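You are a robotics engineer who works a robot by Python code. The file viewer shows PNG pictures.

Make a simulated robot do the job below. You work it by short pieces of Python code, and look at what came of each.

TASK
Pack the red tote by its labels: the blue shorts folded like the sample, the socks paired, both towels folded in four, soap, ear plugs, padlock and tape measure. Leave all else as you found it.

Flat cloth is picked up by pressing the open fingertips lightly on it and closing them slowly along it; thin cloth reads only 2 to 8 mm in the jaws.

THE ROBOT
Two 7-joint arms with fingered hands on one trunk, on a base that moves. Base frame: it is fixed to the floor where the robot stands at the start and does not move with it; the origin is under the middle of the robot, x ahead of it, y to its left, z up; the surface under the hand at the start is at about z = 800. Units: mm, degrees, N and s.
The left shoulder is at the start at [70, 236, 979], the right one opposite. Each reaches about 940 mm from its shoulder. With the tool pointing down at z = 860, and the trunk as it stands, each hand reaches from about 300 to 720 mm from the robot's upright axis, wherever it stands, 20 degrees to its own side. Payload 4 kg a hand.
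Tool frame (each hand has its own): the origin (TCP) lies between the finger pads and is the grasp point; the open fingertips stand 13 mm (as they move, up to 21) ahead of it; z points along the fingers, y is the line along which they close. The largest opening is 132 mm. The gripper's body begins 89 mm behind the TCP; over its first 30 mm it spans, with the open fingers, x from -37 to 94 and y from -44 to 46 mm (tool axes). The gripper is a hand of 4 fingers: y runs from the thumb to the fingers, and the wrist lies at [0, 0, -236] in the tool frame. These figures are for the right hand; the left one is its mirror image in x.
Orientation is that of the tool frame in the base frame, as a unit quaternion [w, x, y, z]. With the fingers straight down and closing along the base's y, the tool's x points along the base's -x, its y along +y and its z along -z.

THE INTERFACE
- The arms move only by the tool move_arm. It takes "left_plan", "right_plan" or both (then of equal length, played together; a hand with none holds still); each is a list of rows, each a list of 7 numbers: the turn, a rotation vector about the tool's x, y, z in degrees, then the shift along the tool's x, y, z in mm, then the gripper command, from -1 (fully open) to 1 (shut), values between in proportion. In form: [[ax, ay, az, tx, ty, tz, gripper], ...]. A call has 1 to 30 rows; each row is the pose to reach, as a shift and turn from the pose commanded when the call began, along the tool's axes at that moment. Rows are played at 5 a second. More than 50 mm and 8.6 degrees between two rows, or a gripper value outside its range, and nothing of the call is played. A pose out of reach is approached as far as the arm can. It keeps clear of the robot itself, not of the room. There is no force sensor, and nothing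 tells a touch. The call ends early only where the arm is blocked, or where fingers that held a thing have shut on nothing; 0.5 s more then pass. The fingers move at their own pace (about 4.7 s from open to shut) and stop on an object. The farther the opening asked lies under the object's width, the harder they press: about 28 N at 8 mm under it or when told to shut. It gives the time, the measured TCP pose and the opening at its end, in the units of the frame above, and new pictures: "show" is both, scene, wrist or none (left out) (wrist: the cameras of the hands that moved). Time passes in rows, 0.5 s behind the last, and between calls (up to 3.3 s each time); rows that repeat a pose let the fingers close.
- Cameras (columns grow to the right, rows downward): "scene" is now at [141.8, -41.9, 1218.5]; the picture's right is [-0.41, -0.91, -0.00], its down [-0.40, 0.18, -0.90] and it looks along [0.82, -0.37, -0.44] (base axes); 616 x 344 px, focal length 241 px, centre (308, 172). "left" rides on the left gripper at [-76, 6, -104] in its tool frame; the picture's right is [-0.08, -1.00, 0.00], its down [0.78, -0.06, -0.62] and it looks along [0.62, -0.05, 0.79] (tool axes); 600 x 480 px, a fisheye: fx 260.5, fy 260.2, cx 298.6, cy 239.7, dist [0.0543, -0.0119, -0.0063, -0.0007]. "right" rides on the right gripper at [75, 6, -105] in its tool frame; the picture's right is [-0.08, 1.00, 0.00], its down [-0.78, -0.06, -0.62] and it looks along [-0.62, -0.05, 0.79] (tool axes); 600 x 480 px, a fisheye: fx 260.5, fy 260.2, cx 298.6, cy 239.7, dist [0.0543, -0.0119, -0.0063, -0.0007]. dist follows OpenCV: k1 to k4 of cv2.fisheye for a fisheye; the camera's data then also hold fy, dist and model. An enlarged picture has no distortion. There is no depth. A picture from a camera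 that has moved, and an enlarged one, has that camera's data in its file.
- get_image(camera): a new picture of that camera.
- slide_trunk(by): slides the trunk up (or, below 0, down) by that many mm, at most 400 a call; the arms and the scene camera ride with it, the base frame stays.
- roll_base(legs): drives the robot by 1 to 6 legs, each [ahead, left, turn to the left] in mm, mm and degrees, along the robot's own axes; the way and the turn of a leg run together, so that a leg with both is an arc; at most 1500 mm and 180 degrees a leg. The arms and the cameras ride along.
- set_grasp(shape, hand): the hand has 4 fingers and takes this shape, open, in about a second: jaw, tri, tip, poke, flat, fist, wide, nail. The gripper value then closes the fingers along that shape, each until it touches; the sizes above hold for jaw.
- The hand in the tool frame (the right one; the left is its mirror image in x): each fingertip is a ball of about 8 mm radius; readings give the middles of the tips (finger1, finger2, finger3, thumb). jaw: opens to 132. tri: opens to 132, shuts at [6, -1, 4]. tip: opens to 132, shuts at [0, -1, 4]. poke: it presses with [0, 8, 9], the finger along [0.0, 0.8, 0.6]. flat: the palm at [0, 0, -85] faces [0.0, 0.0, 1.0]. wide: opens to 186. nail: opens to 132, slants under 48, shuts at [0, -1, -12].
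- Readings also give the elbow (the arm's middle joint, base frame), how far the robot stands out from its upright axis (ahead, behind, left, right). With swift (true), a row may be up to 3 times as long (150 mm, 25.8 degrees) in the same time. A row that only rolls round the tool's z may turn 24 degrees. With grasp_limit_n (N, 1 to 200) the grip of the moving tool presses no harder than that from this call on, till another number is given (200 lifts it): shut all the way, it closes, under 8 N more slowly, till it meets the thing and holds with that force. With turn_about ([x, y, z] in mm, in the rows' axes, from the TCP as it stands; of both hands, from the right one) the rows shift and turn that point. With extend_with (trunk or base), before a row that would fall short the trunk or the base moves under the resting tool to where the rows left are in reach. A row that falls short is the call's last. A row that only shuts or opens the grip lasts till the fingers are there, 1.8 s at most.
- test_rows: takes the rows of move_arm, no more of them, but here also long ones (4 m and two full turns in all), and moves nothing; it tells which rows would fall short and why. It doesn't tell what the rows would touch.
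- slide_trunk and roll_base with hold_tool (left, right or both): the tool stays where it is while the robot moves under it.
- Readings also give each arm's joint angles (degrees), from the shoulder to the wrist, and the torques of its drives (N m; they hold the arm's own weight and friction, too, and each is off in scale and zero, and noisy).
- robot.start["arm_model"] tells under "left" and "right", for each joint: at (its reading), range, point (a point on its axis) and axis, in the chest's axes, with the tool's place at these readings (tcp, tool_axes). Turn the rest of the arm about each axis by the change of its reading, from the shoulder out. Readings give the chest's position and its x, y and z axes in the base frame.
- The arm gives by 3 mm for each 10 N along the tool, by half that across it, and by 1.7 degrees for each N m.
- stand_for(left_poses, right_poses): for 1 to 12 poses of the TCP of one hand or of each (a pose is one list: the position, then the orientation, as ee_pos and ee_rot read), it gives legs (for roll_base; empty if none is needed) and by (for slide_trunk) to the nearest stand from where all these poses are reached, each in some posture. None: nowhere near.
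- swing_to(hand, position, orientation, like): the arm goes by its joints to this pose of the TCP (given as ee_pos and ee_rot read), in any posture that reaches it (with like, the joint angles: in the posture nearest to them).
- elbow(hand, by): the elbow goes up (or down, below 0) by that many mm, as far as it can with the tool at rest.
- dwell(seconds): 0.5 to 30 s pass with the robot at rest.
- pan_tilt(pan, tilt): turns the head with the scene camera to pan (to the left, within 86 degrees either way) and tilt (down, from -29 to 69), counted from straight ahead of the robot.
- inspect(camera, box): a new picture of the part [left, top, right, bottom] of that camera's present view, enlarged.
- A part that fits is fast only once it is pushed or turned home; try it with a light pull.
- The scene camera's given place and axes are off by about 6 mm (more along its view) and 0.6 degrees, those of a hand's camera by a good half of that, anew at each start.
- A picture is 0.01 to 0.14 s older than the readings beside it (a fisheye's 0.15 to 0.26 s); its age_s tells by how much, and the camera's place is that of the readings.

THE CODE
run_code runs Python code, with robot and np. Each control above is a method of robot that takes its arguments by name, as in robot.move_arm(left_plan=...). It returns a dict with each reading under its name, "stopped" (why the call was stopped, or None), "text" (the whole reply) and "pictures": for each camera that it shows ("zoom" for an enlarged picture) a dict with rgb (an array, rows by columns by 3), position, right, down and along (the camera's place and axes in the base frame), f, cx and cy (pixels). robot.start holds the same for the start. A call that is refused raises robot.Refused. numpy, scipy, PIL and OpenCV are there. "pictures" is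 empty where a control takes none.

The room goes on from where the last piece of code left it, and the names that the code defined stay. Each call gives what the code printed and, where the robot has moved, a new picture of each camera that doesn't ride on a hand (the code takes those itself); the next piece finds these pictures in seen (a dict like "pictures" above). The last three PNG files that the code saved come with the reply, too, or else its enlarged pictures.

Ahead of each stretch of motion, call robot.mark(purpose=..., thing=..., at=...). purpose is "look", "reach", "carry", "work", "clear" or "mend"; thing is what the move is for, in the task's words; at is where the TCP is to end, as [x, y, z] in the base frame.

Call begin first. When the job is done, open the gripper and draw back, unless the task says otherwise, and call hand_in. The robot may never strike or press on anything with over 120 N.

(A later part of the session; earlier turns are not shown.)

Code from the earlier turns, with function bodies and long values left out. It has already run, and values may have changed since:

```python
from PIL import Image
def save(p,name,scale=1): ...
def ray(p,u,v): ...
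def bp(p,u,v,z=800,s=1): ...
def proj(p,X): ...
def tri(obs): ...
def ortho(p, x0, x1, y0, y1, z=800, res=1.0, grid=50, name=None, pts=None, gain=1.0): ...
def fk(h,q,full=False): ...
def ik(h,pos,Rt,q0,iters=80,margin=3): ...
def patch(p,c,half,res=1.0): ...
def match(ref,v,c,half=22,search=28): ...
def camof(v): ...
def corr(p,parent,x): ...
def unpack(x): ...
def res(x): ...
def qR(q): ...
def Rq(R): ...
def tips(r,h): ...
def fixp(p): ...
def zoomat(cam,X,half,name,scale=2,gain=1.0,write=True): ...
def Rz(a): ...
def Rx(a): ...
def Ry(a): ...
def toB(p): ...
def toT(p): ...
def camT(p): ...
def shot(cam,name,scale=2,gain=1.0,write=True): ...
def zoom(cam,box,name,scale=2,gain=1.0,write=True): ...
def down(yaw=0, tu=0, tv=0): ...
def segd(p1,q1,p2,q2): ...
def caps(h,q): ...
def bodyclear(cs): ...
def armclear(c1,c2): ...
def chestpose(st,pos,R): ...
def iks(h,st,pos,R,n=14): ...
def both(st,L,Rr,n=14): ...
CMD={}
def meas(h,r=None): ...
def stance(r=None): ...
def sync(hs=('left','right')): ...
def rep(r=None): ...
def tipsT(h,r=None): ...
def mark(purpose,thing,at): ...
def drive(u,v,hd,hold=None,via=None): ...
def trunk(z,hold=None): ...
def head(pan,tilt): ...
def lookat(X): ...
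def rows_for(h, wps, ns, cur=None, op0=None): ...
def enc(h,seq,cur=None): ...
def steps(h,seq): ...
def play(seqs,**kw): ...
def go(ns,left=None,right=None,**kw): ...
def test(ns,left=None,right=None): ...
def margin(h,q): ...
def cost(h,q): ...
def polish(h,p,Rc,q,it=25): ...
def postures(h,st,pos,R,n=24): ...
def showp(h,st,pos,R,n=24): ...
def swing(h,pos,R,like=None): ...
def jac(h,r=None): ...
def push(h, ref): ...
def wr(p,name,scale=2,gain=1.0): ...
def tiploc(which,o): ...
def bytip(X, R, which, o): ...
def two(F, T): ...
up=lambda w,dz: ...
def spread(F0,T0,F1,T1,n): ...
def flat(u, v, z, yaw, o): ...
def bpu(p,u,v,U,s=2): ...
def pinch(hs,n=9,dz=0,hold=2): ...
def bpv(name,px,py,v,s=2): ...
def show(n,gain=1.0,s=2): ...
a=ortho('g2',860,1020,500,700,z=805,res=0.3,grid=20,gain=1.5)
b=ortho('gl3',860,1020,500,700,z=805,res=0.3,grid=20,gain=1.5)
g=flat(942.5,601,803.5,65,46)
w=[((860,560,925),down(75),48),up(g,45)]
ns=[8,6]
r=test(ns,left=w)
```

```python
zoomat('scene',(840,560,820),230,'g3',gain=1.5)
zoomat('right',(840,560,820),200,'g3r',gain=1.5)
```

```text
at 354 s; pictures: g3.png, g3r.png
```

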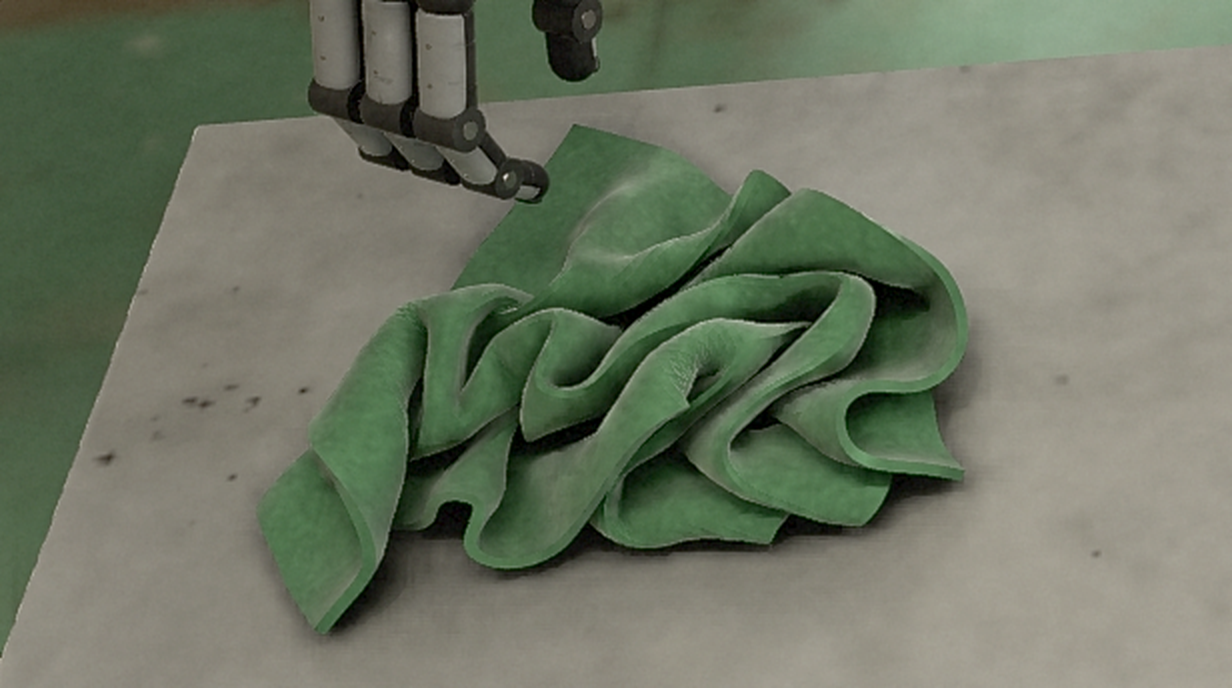

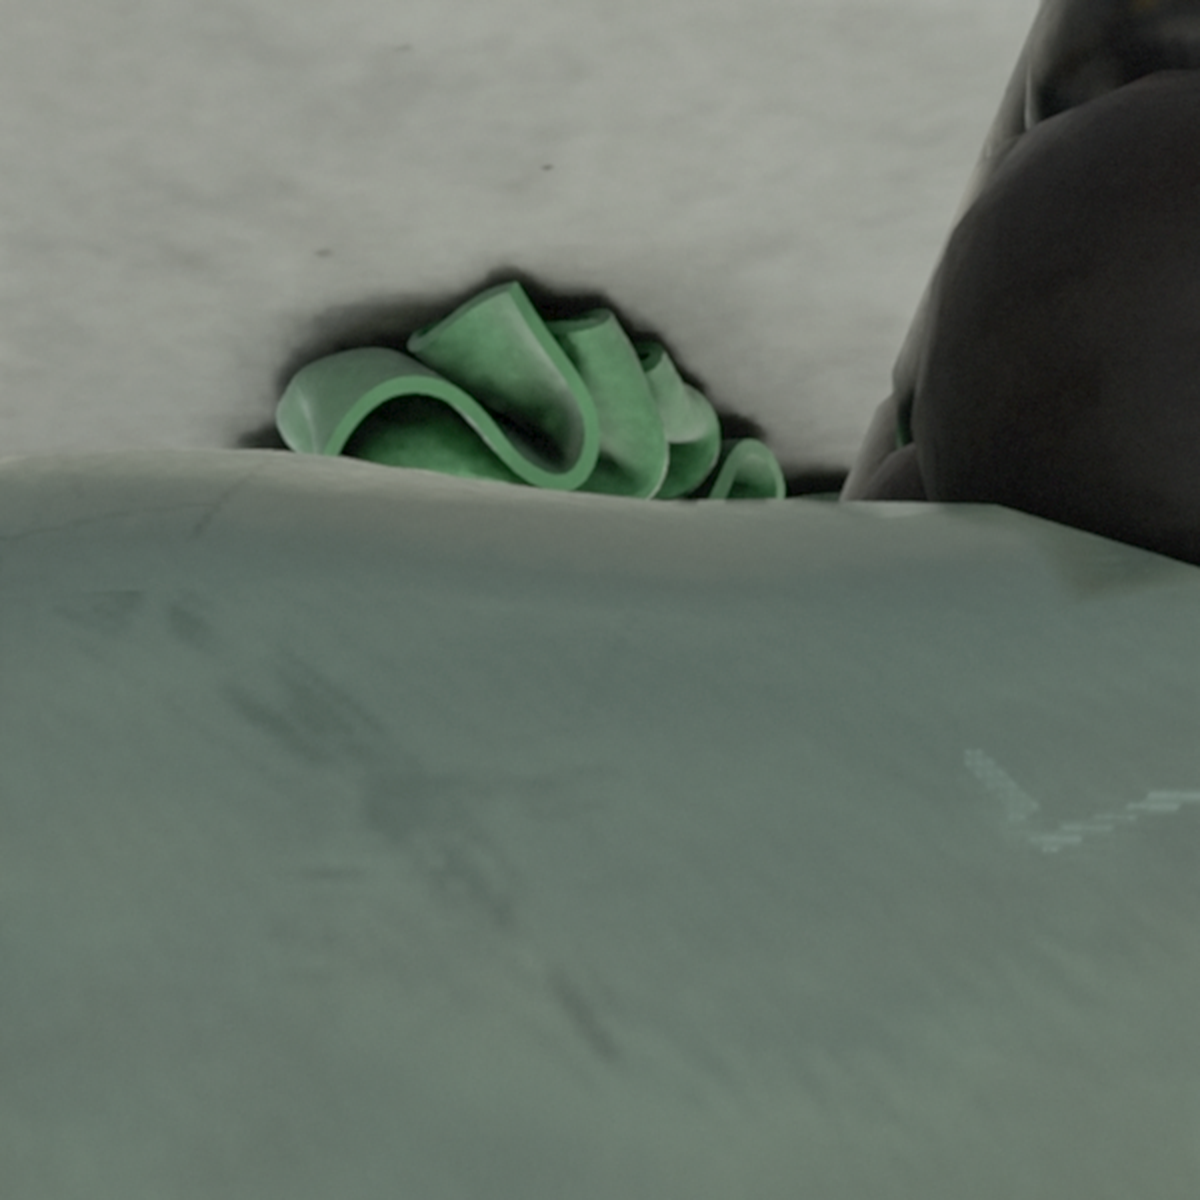

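```python
g=flat(938.5,599.5,805,65,48)
go([4,3],left=[up(g,8),g])
rep(); print(tipsT('left').round(1))
shot('left','l_g',gain=1.3)
zoomat('scene',(890,580,820),150,'g3',gain=1.5)
```

```text
t 355.5 stopped None stance [ 178.2  322.3  -27.5 1275.4]
 left [939.2 599.6 820. ] open 46.2 d=[ 1.  -0.1  2.8] dR=[ 0.  -0.2 -0. ] q [88, 52, -125, 49, -62, 22, -85] tq [15.5, 0.9, 4.6, -3.2]
 right [591.6 -71.6 959.9] open 92.8 d=[-0.5 -0.5  0. ] dR=[0. 0. 0.] q [108, 28, -117, 97, -70, 13, -23] tq [24.2, -0.3, 10.7, -2.2]
[[920.2 634.1 815.6]
 [909.5 613.6 815. ]
 [900.7 592.4 815.5]
 [969.4 585.6 815.3]]
at 356 s; pictures: scene, l_g.png, g3.png
```

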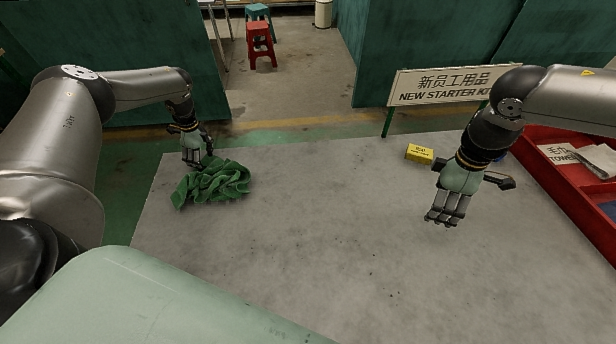

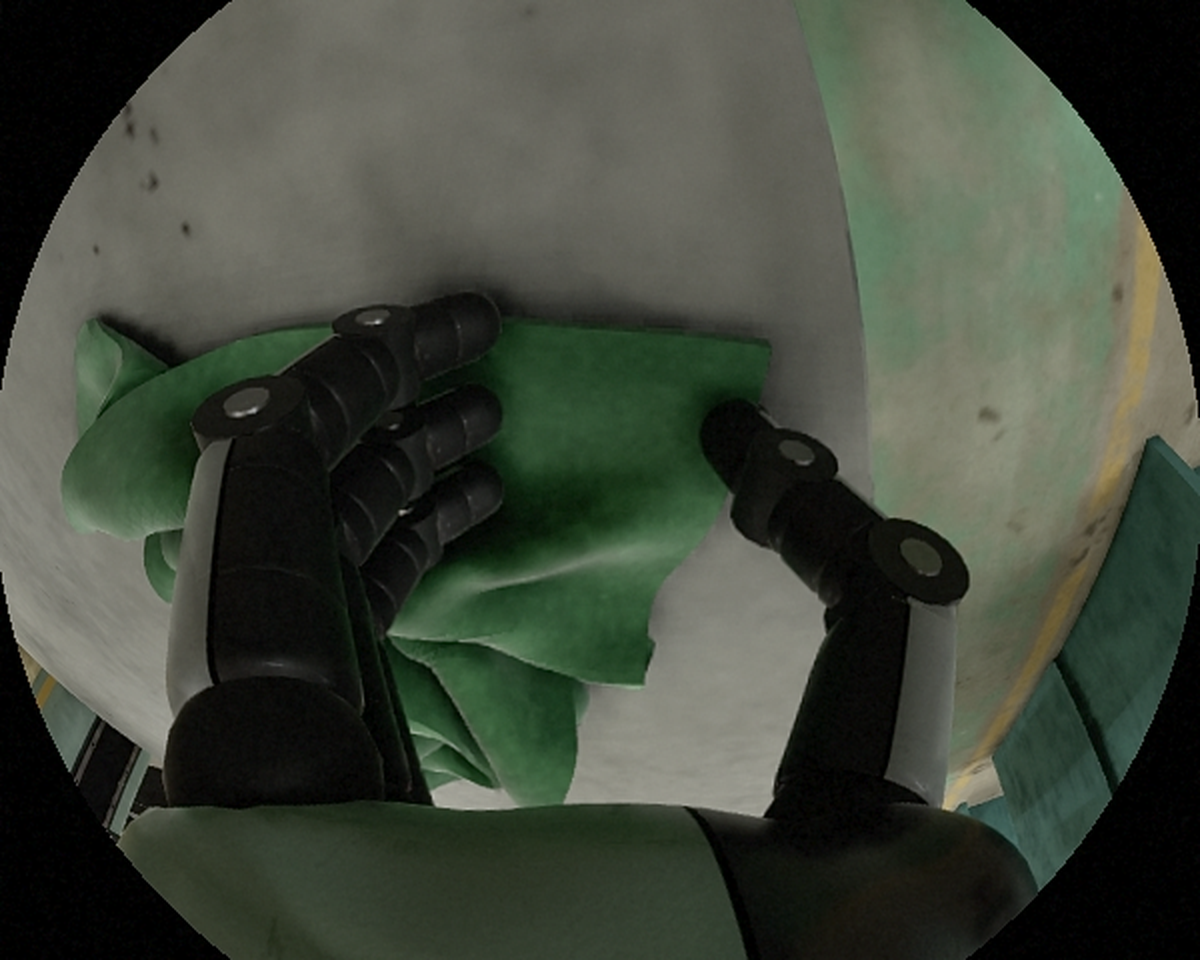

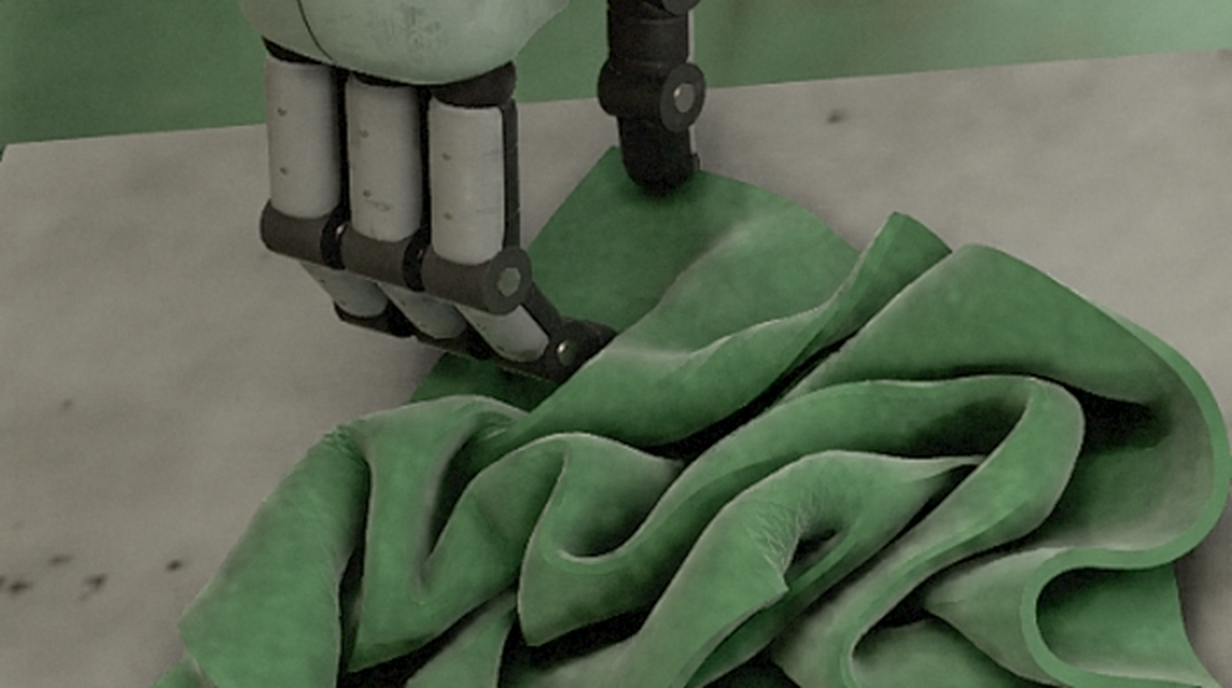

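```python
mark('reach','green towel',g[0])
p,R=CMD['left']
go([1,12,2],left=[(p-[0,0,2],None,48),(None,None,0),(None,None,0)],grasp_limit_n=15)
rep(); print(tipsT('left').round(1))
shot('left','l_g',gain=1.3)
zoomat('scene',(890,580,820),150,'g3',gain=1.5)
```

```text
t 359.2 stopped None stance [ 178.2  322.3  -27.5 1275.3]
 left [938.5 599.8 817.7] open 10.0 d=[0.2 0.2 2.5] dR=[ 0.1 -0.1  0. ] q [87, 52, -125, 48, -62, 22, -85] tq [16.8, -0.4, 4.5, -2.7]
 right [591.7 -71.4 959.8] open 92.8 d=[-0.4 -0.3 -0.1] dR=[0. 0. 0.] q [108, 28, -117, 97, -70, 13, -23] tq [24.9, 0.1, 10.6, -2.0]
[[941.7 624.1 815.8]
 [925.8 606.  812.9]
 [920.2 583.5 814.9]
 [945.4 596.7 817.8]]
at 359 s; pictures: scene, l_g.png, g3.png
```

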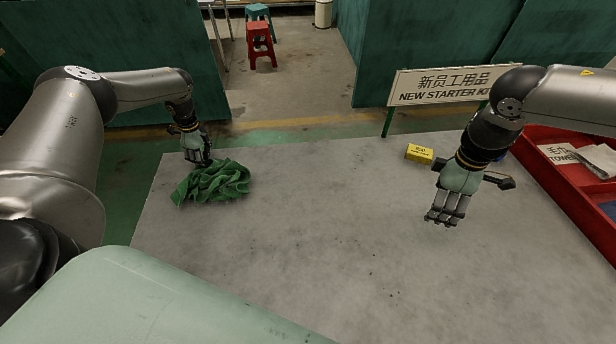

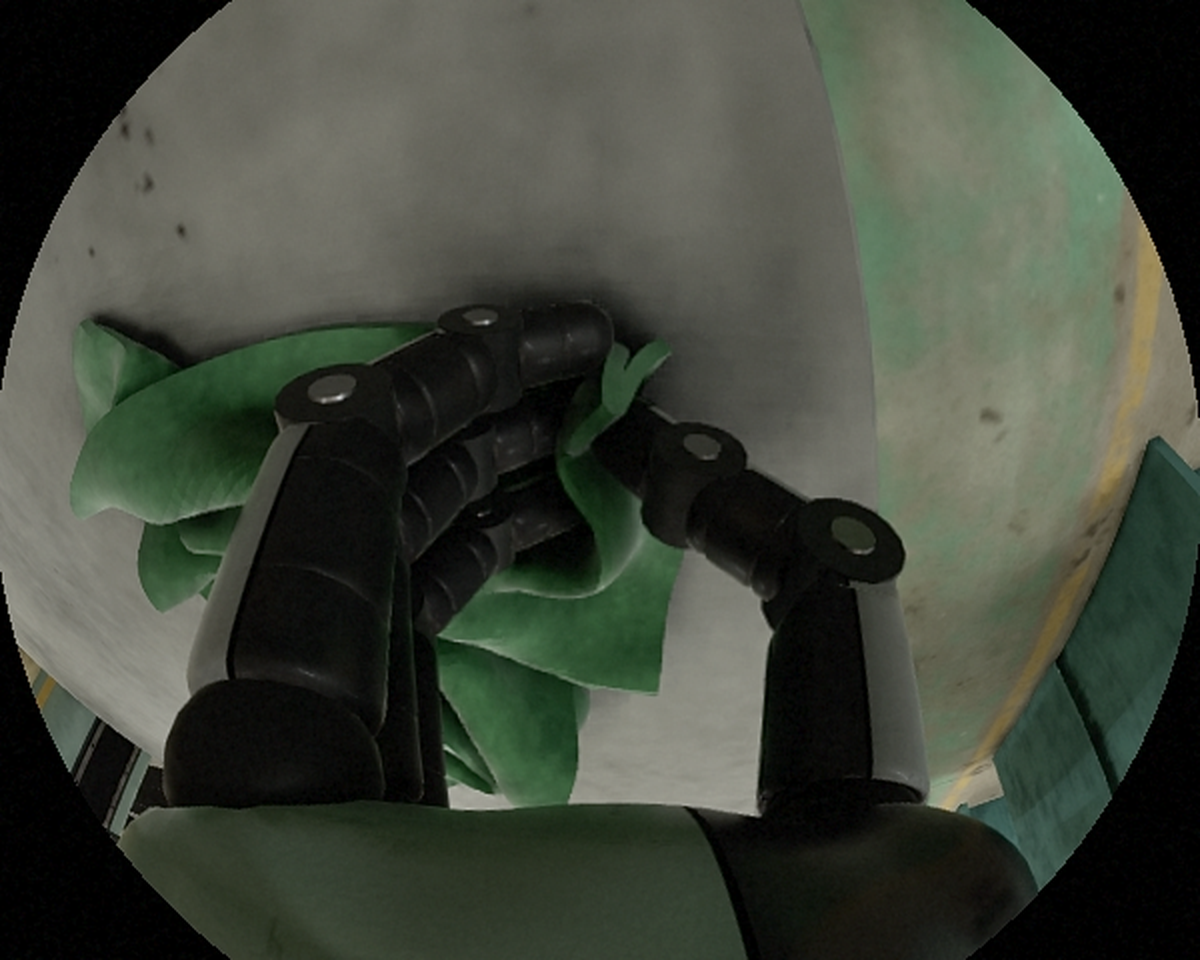

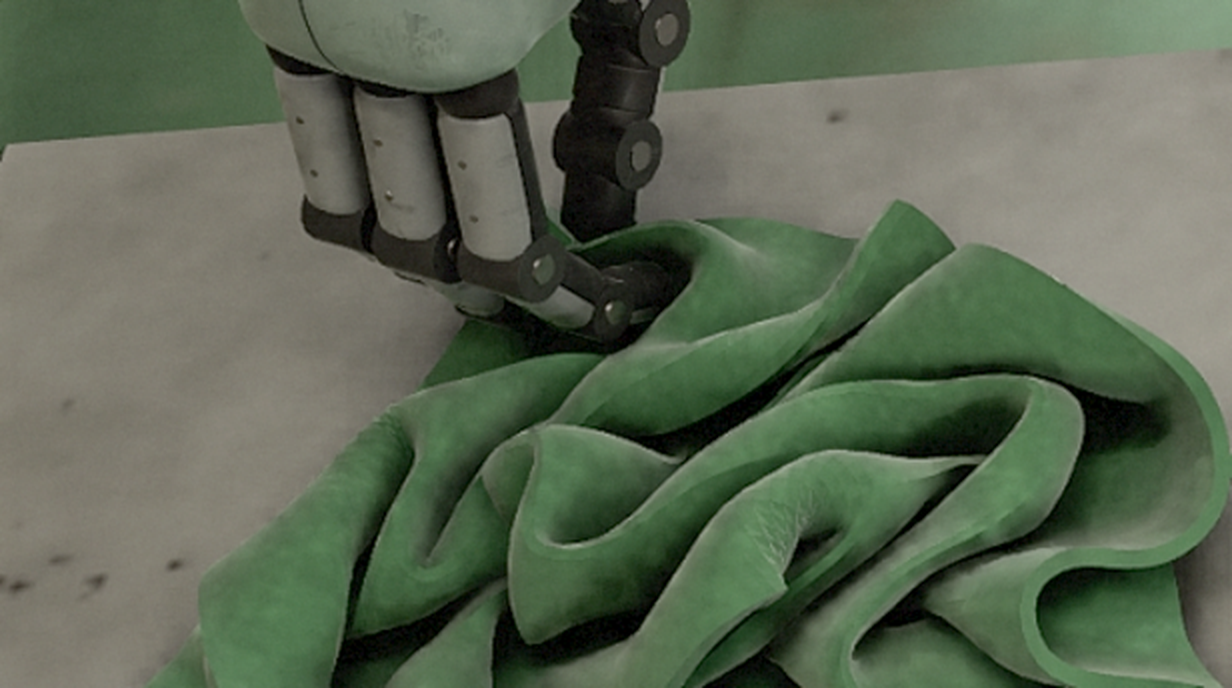

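```python
p,R=CMD['left']
w=[(p+[-2,-1,25],R,0),((890,570,980),down(68),0),((780,470,1200),down(70),0)]
ns=[3,6,9]
r=test(ns,left=w)
if 'short' not in r['text']:
    mark('work','green towel',w[-1][0])
    go(ns,left=w)
rep()
shot('scene','s_g',gain=1.2); shot('right','r_g',gain=1.3); shot('left','l_g',gain=1.3)
```

```text
left max step [32.5  0.8]
left hand would fall short: row 15, 16, 17, 18 (row 15: joint 3, 5 at its end (1 is at the shoulder); short by 18.0 mm and 0.0 degrees; another posture of the arm reaches the last pose; with extend_with the robot looks for a place from which the rows are in reach)
left fingertips at the last pose, as now bent (base frame): [[739.0, 553.0, 1199.0], [726.0, 533.0, 1196.0], [725.0, 509.0, 1198.0], [747.0, 527.0, 1201.0]]
t 359.2 stopped None stance [ 178.2  322.3  -27.5 1275.3]
 left [938.5 599.8 817.7] open 10.0 d=[0.2 0.2 2.5] dR=[ 0.1 -0.1  0. ] q [87, 52, -125, 48, -62, 22, -85] tq [16.8, -0.4, 4.5, -2.7]
 right [591.7 -71.4 959.8] open 92.8 d=[-0.4 -0.3 -0.1] dR=[0. 0. 0.] q [108, 28, -117, 97, -70, 13, -23] tq [24.9, 0.1, 10.6, -2.0]
at 359 s; pictures: scene, s_g.png, r_g.png, l_g.png
```

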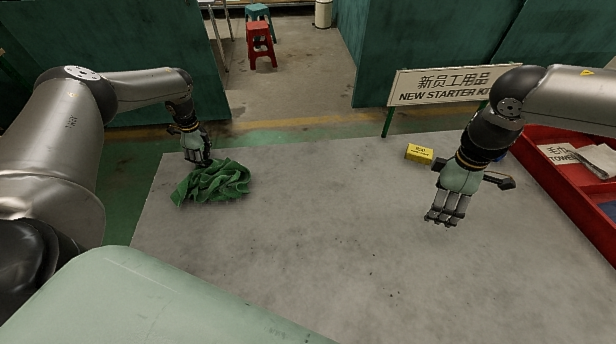

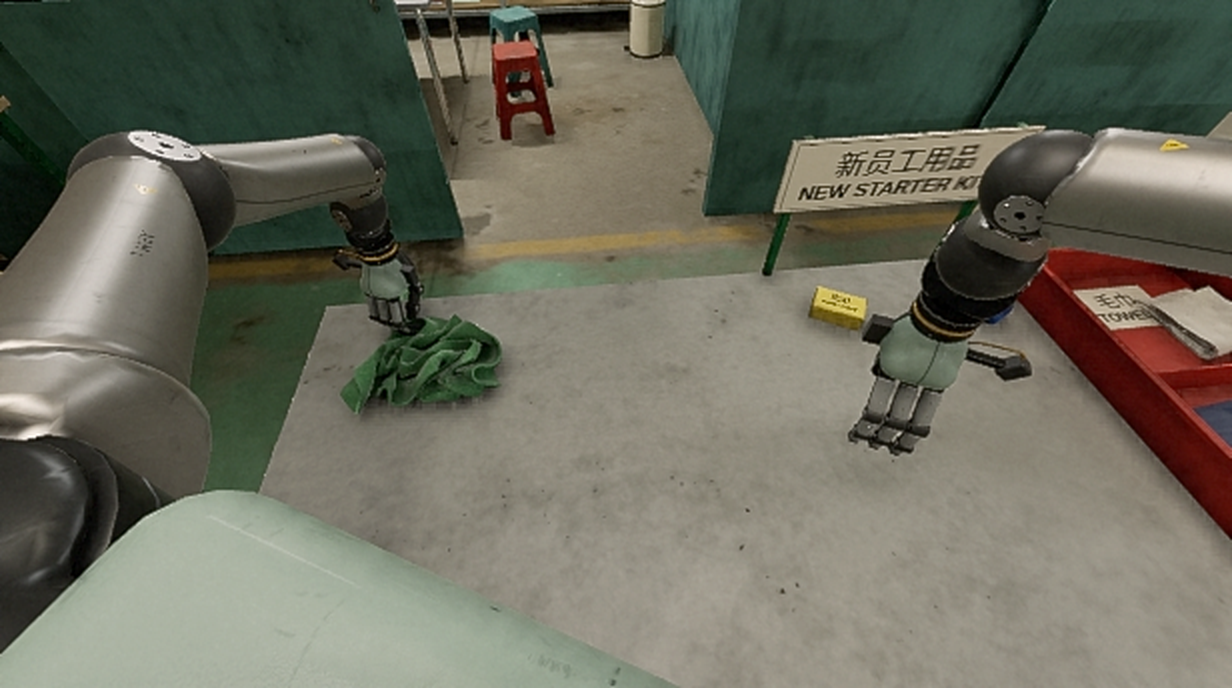

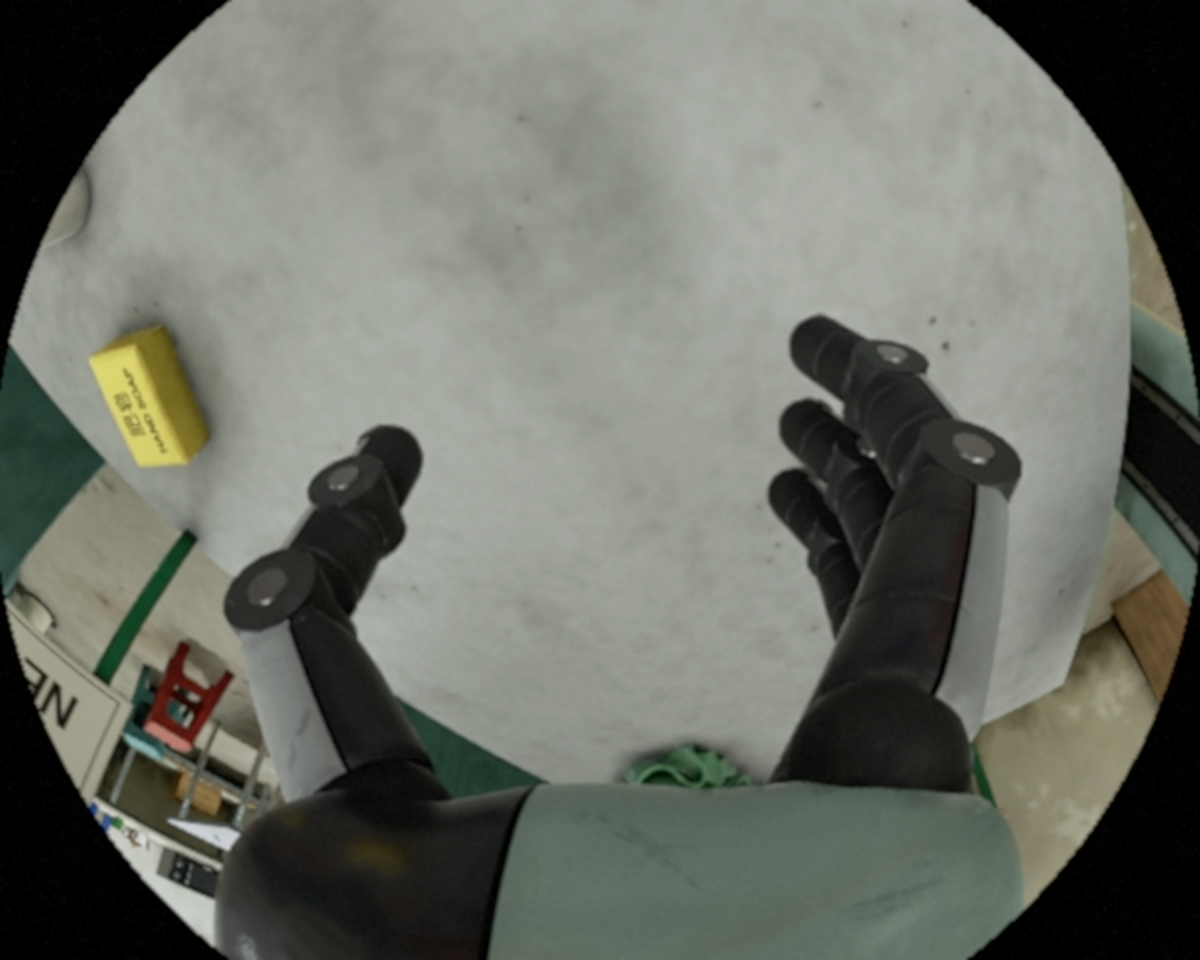

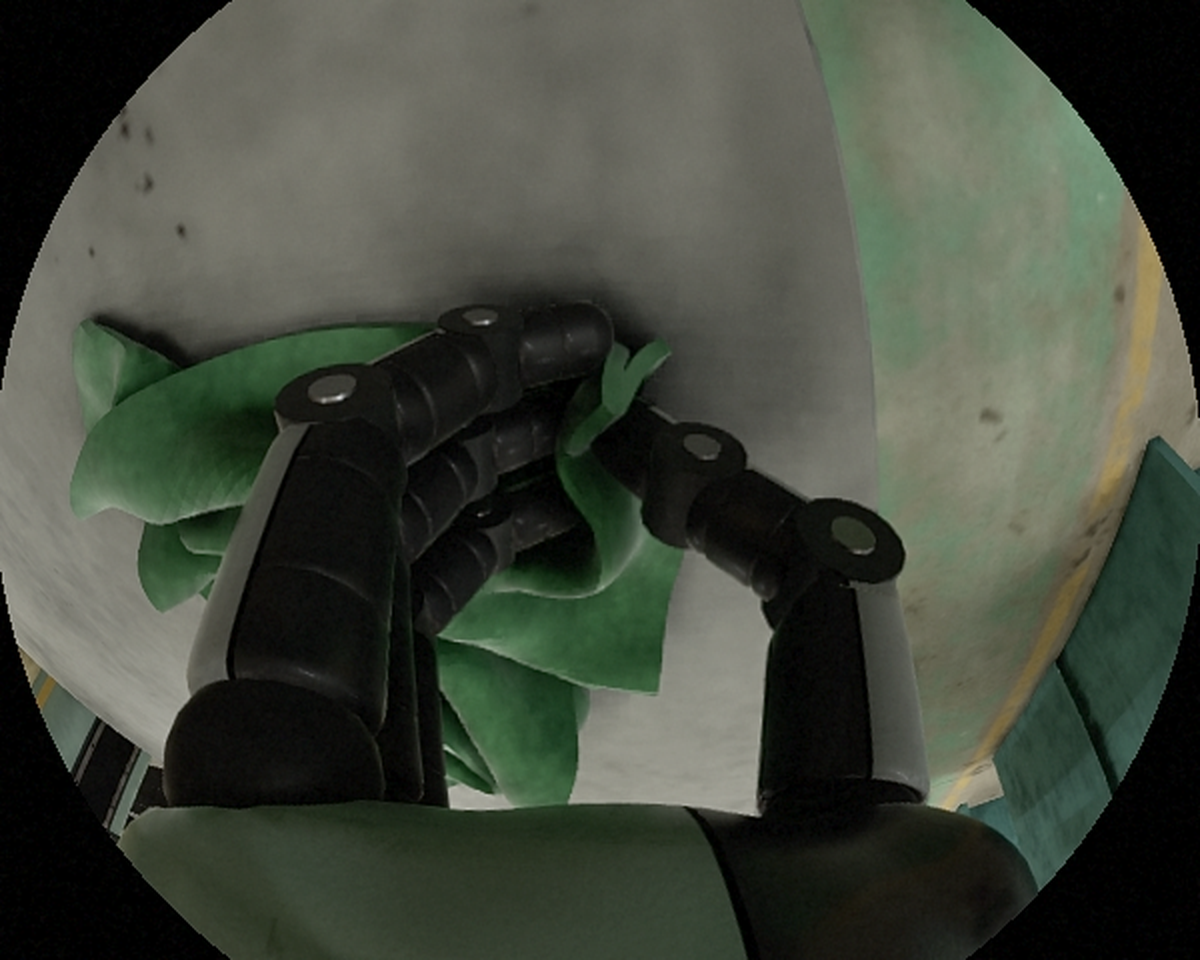

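```python
p,R=CMD['left']
w=[(p+[-2,-1,25],R,0),((890,570,970),down(66,5),0),((800,470,1130),down(66,22,-8),0)]
ns=[3,6,8]
r=test(ns,left=w)
if 'short' not in r['text']:
    mark('work','green towel',w[-1][0])
    go(ns,left=w)
    rep()
    shot('scene','s_g',gain=1.2); shot('left','l_g',gain=1.3)
```

```text
left max step [28.5  3. ]
every row is in reach
left fingertips at the last pose, as now bent (base frame): [[762.0, 555.0, 1127.0], [750.0, 535.0, 1121.0], [746.0, 511.0, 1124.0], [766.0, 529.0, 1133.0]]
t 363.1 stopped None stance [ 178.2  322.3  -27.5 1275.2]
 left [ 799.5  469.2 1130.5] open 5.2 d=[-0.5 -0.8  0.5] dR=[0.2 0.1 0. ] q [156, 75, -135, 125, -84, 4, -40] tq [8.8, -12.1, 8.3, -3.3]
 right [591.8 -71.7 959.7] open 92.8 d=[-0.3 -0.5 -0.2] dR=[0. 0. 0.] q [108, 28, -117, 97, -70, 13, -23] tq [24.6, 0.2, 10.6, -2.2]
at 364 s; pictures: scene, s_g.png, l_g.png
```

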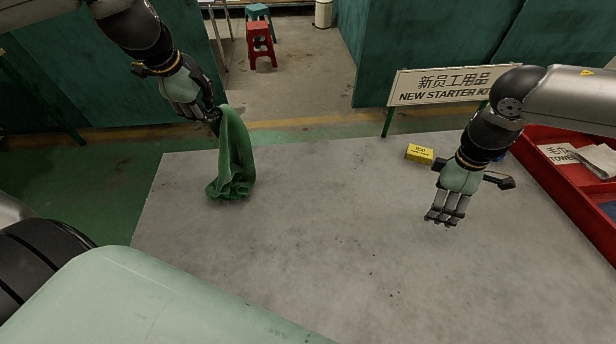

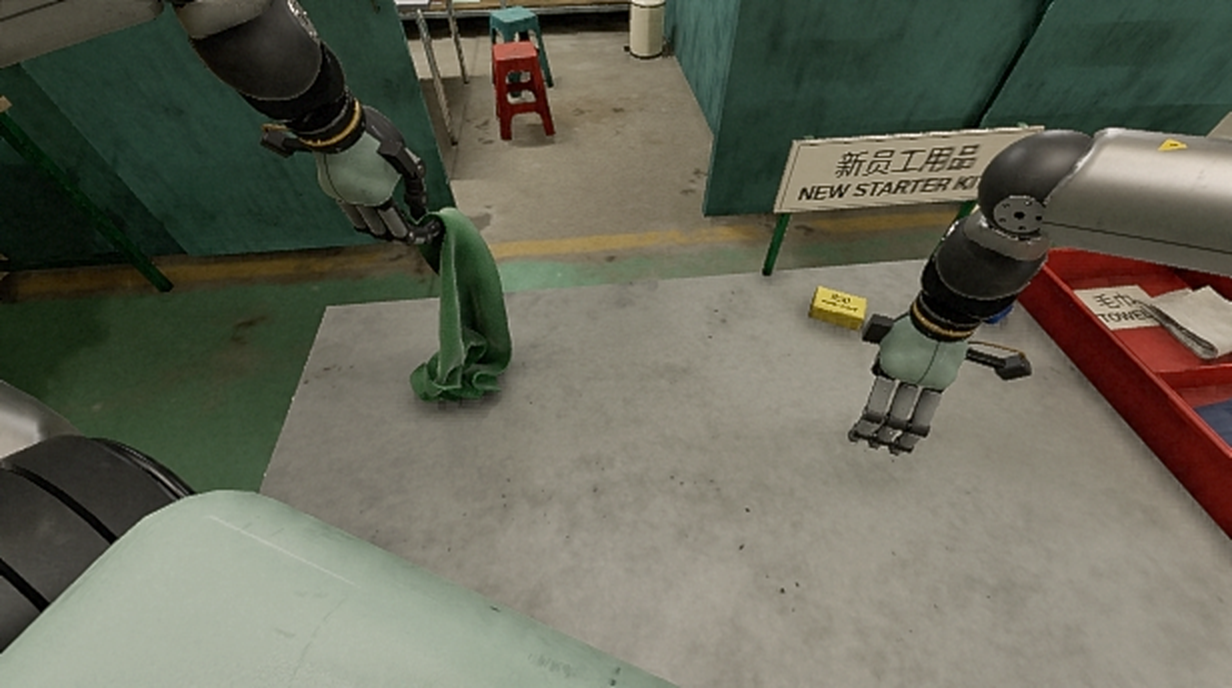

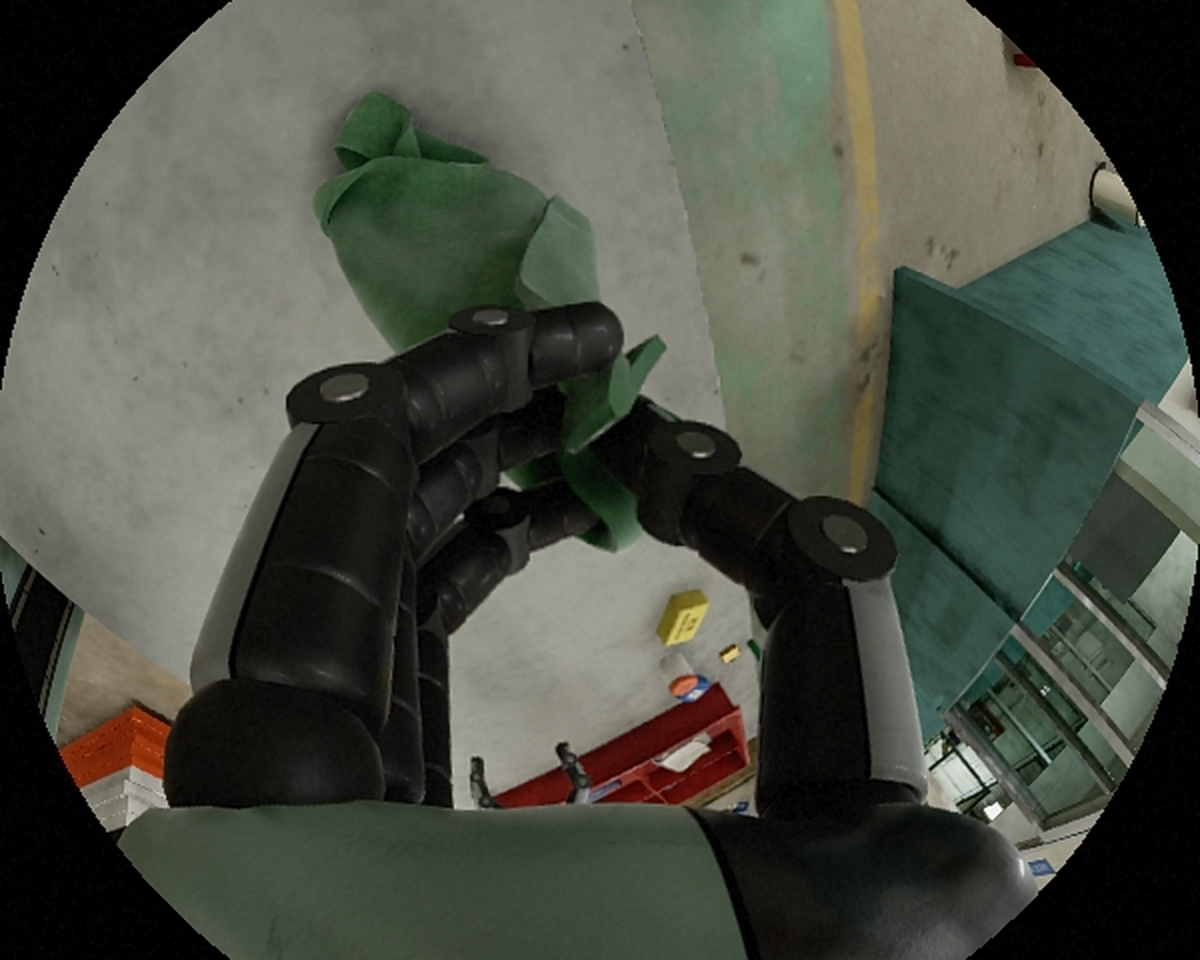

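```python
r=trunk(1455)
rep()
print([(j['range']) for j in robot.start['arm_model']['left']['joints']] if 'joints' in robot.start['arm_model']['left'] else robot.start['arm_model']['left'])
shot('scene','s_g',gain=1.2); shot('right','r_g',gain=1.3)
zoomat('scene',(810,480,1000),330,'g4',gain=1.6)
```

```text
t 368.2 stopped None stance [ 178.2  322.3  -27.5 1455. ]
 left [ 800.3  469.5 1308.9] open 5.2 d=[ 0.3 -0.5 -0.9] dR=[ 0.3  0.1 -0. ] q [156, 75, -135, 125, -84, 4, -40] tq [9.6, -13.0, 8.8, -3.0]
 right [ 592.9  -71.5 1138.7] open 92.8 d=[ 0.8 -0.4 -1. ] dR=[0. 0. 0.] q [108, 28, -117, 97, -70, 13, -23] tq [26.1, 1.0, 11.4, -2.1]
{'at': [153.25, -6.14, -124.85, 75.08, -72.45, 70.41, -108.4], 'range': [[-66.0, 170.0], [-23.0, 147.0], [-147.0, 147.0], [2.0, 144.0], [-84.0, 84.0], [-115.0, 115.0], [-172.0, 172.0]], 'point': [[67.3, 163.8, 0.2], [67.3, 237.0, 0.1], [113.7, 226.0, 92.8], [236.8, 174.8, 298.5], [406.3, -50.5, 302.2], [476.7, -27.3, 276.5], [477.3, -27.5, 221.5]], 'axis': [[0.0, -1.0, 0.0016], [-0.8942, 0.0007, 0.4477], [-0.4451, 0.1055, -0.8892], [0.7611, 0.5677, -0.3137], [-0.3087, -0.1082, -0.945], [-0.3143, 0.9493, -0.006], [-0.0102, 0.003, 0.9999]], 'slides': [False, False, False, False, False, False, False], 'tcp': [479.1, -28.0, 40.2], 'tool_axes': [[-0.9999, 0.0013, -0.0102], [0.0013, 1.0, -0.003], [0.0102, -0.003, -0.9999]]}
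at 369 s; pictures: scene, s_g.png, r_g.png, g4.png
```

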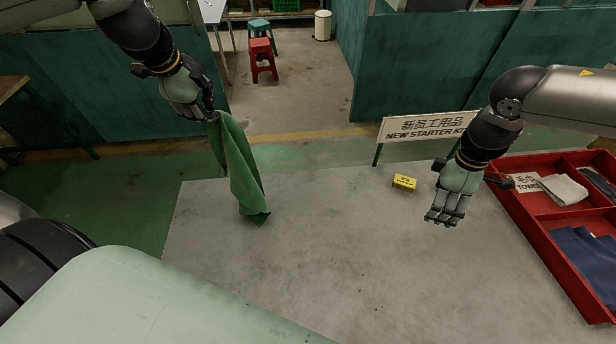

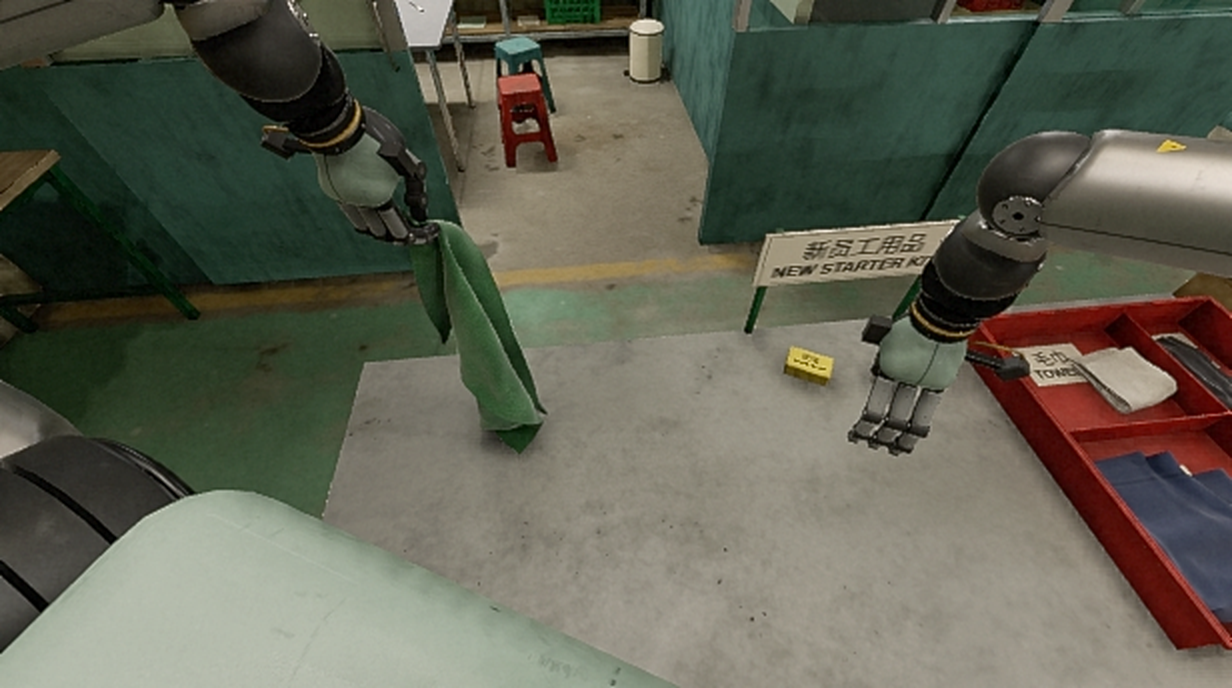

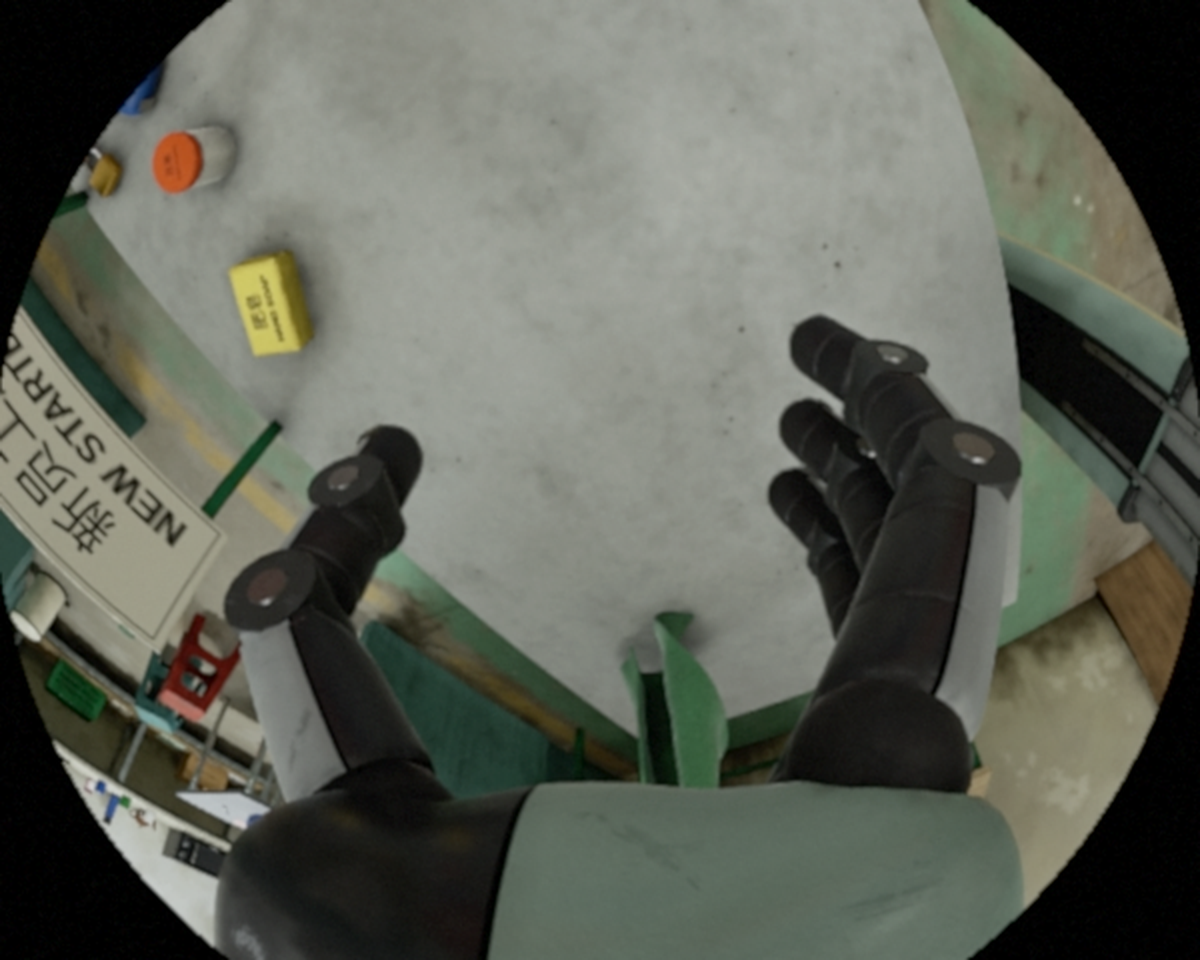

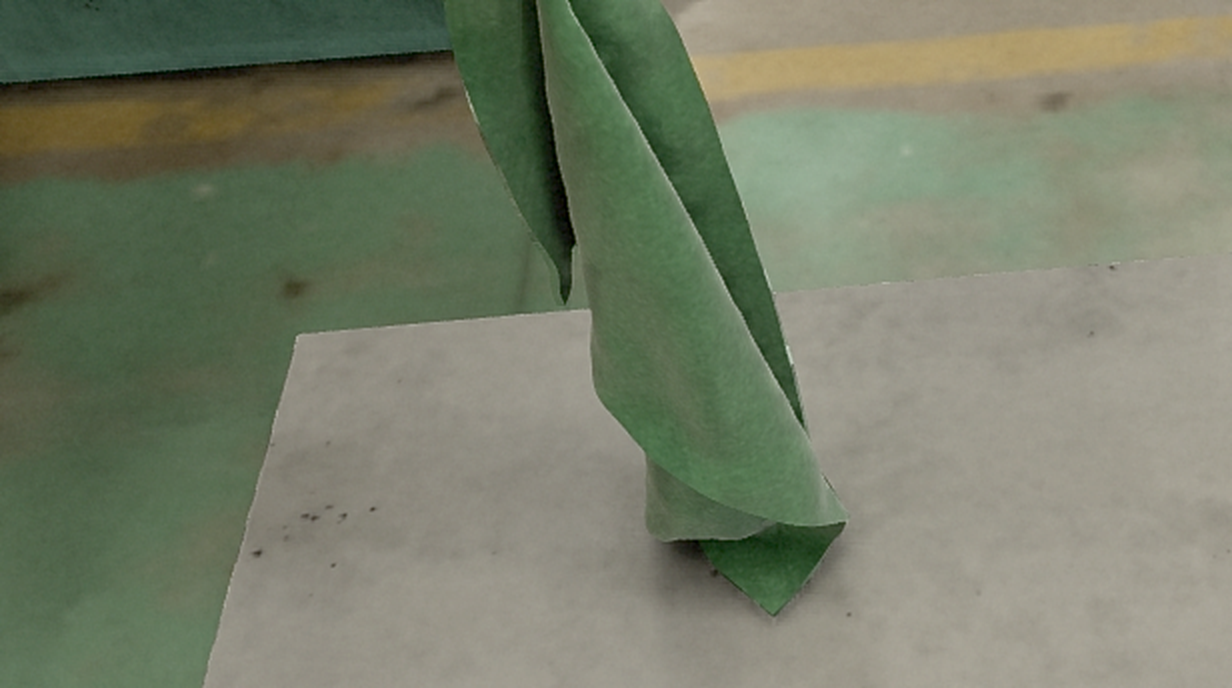

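```python
shot('left','l_g',gain=1.3)
zoomat('right',(810,480,880),150,'g4r',gain=1.5)
zoomat('scene',(810,480,1200),260,'g4s',gain=1.6)
```

```text
at 374 s; pictures: l_g.png, g4r.png, g4s.png
```

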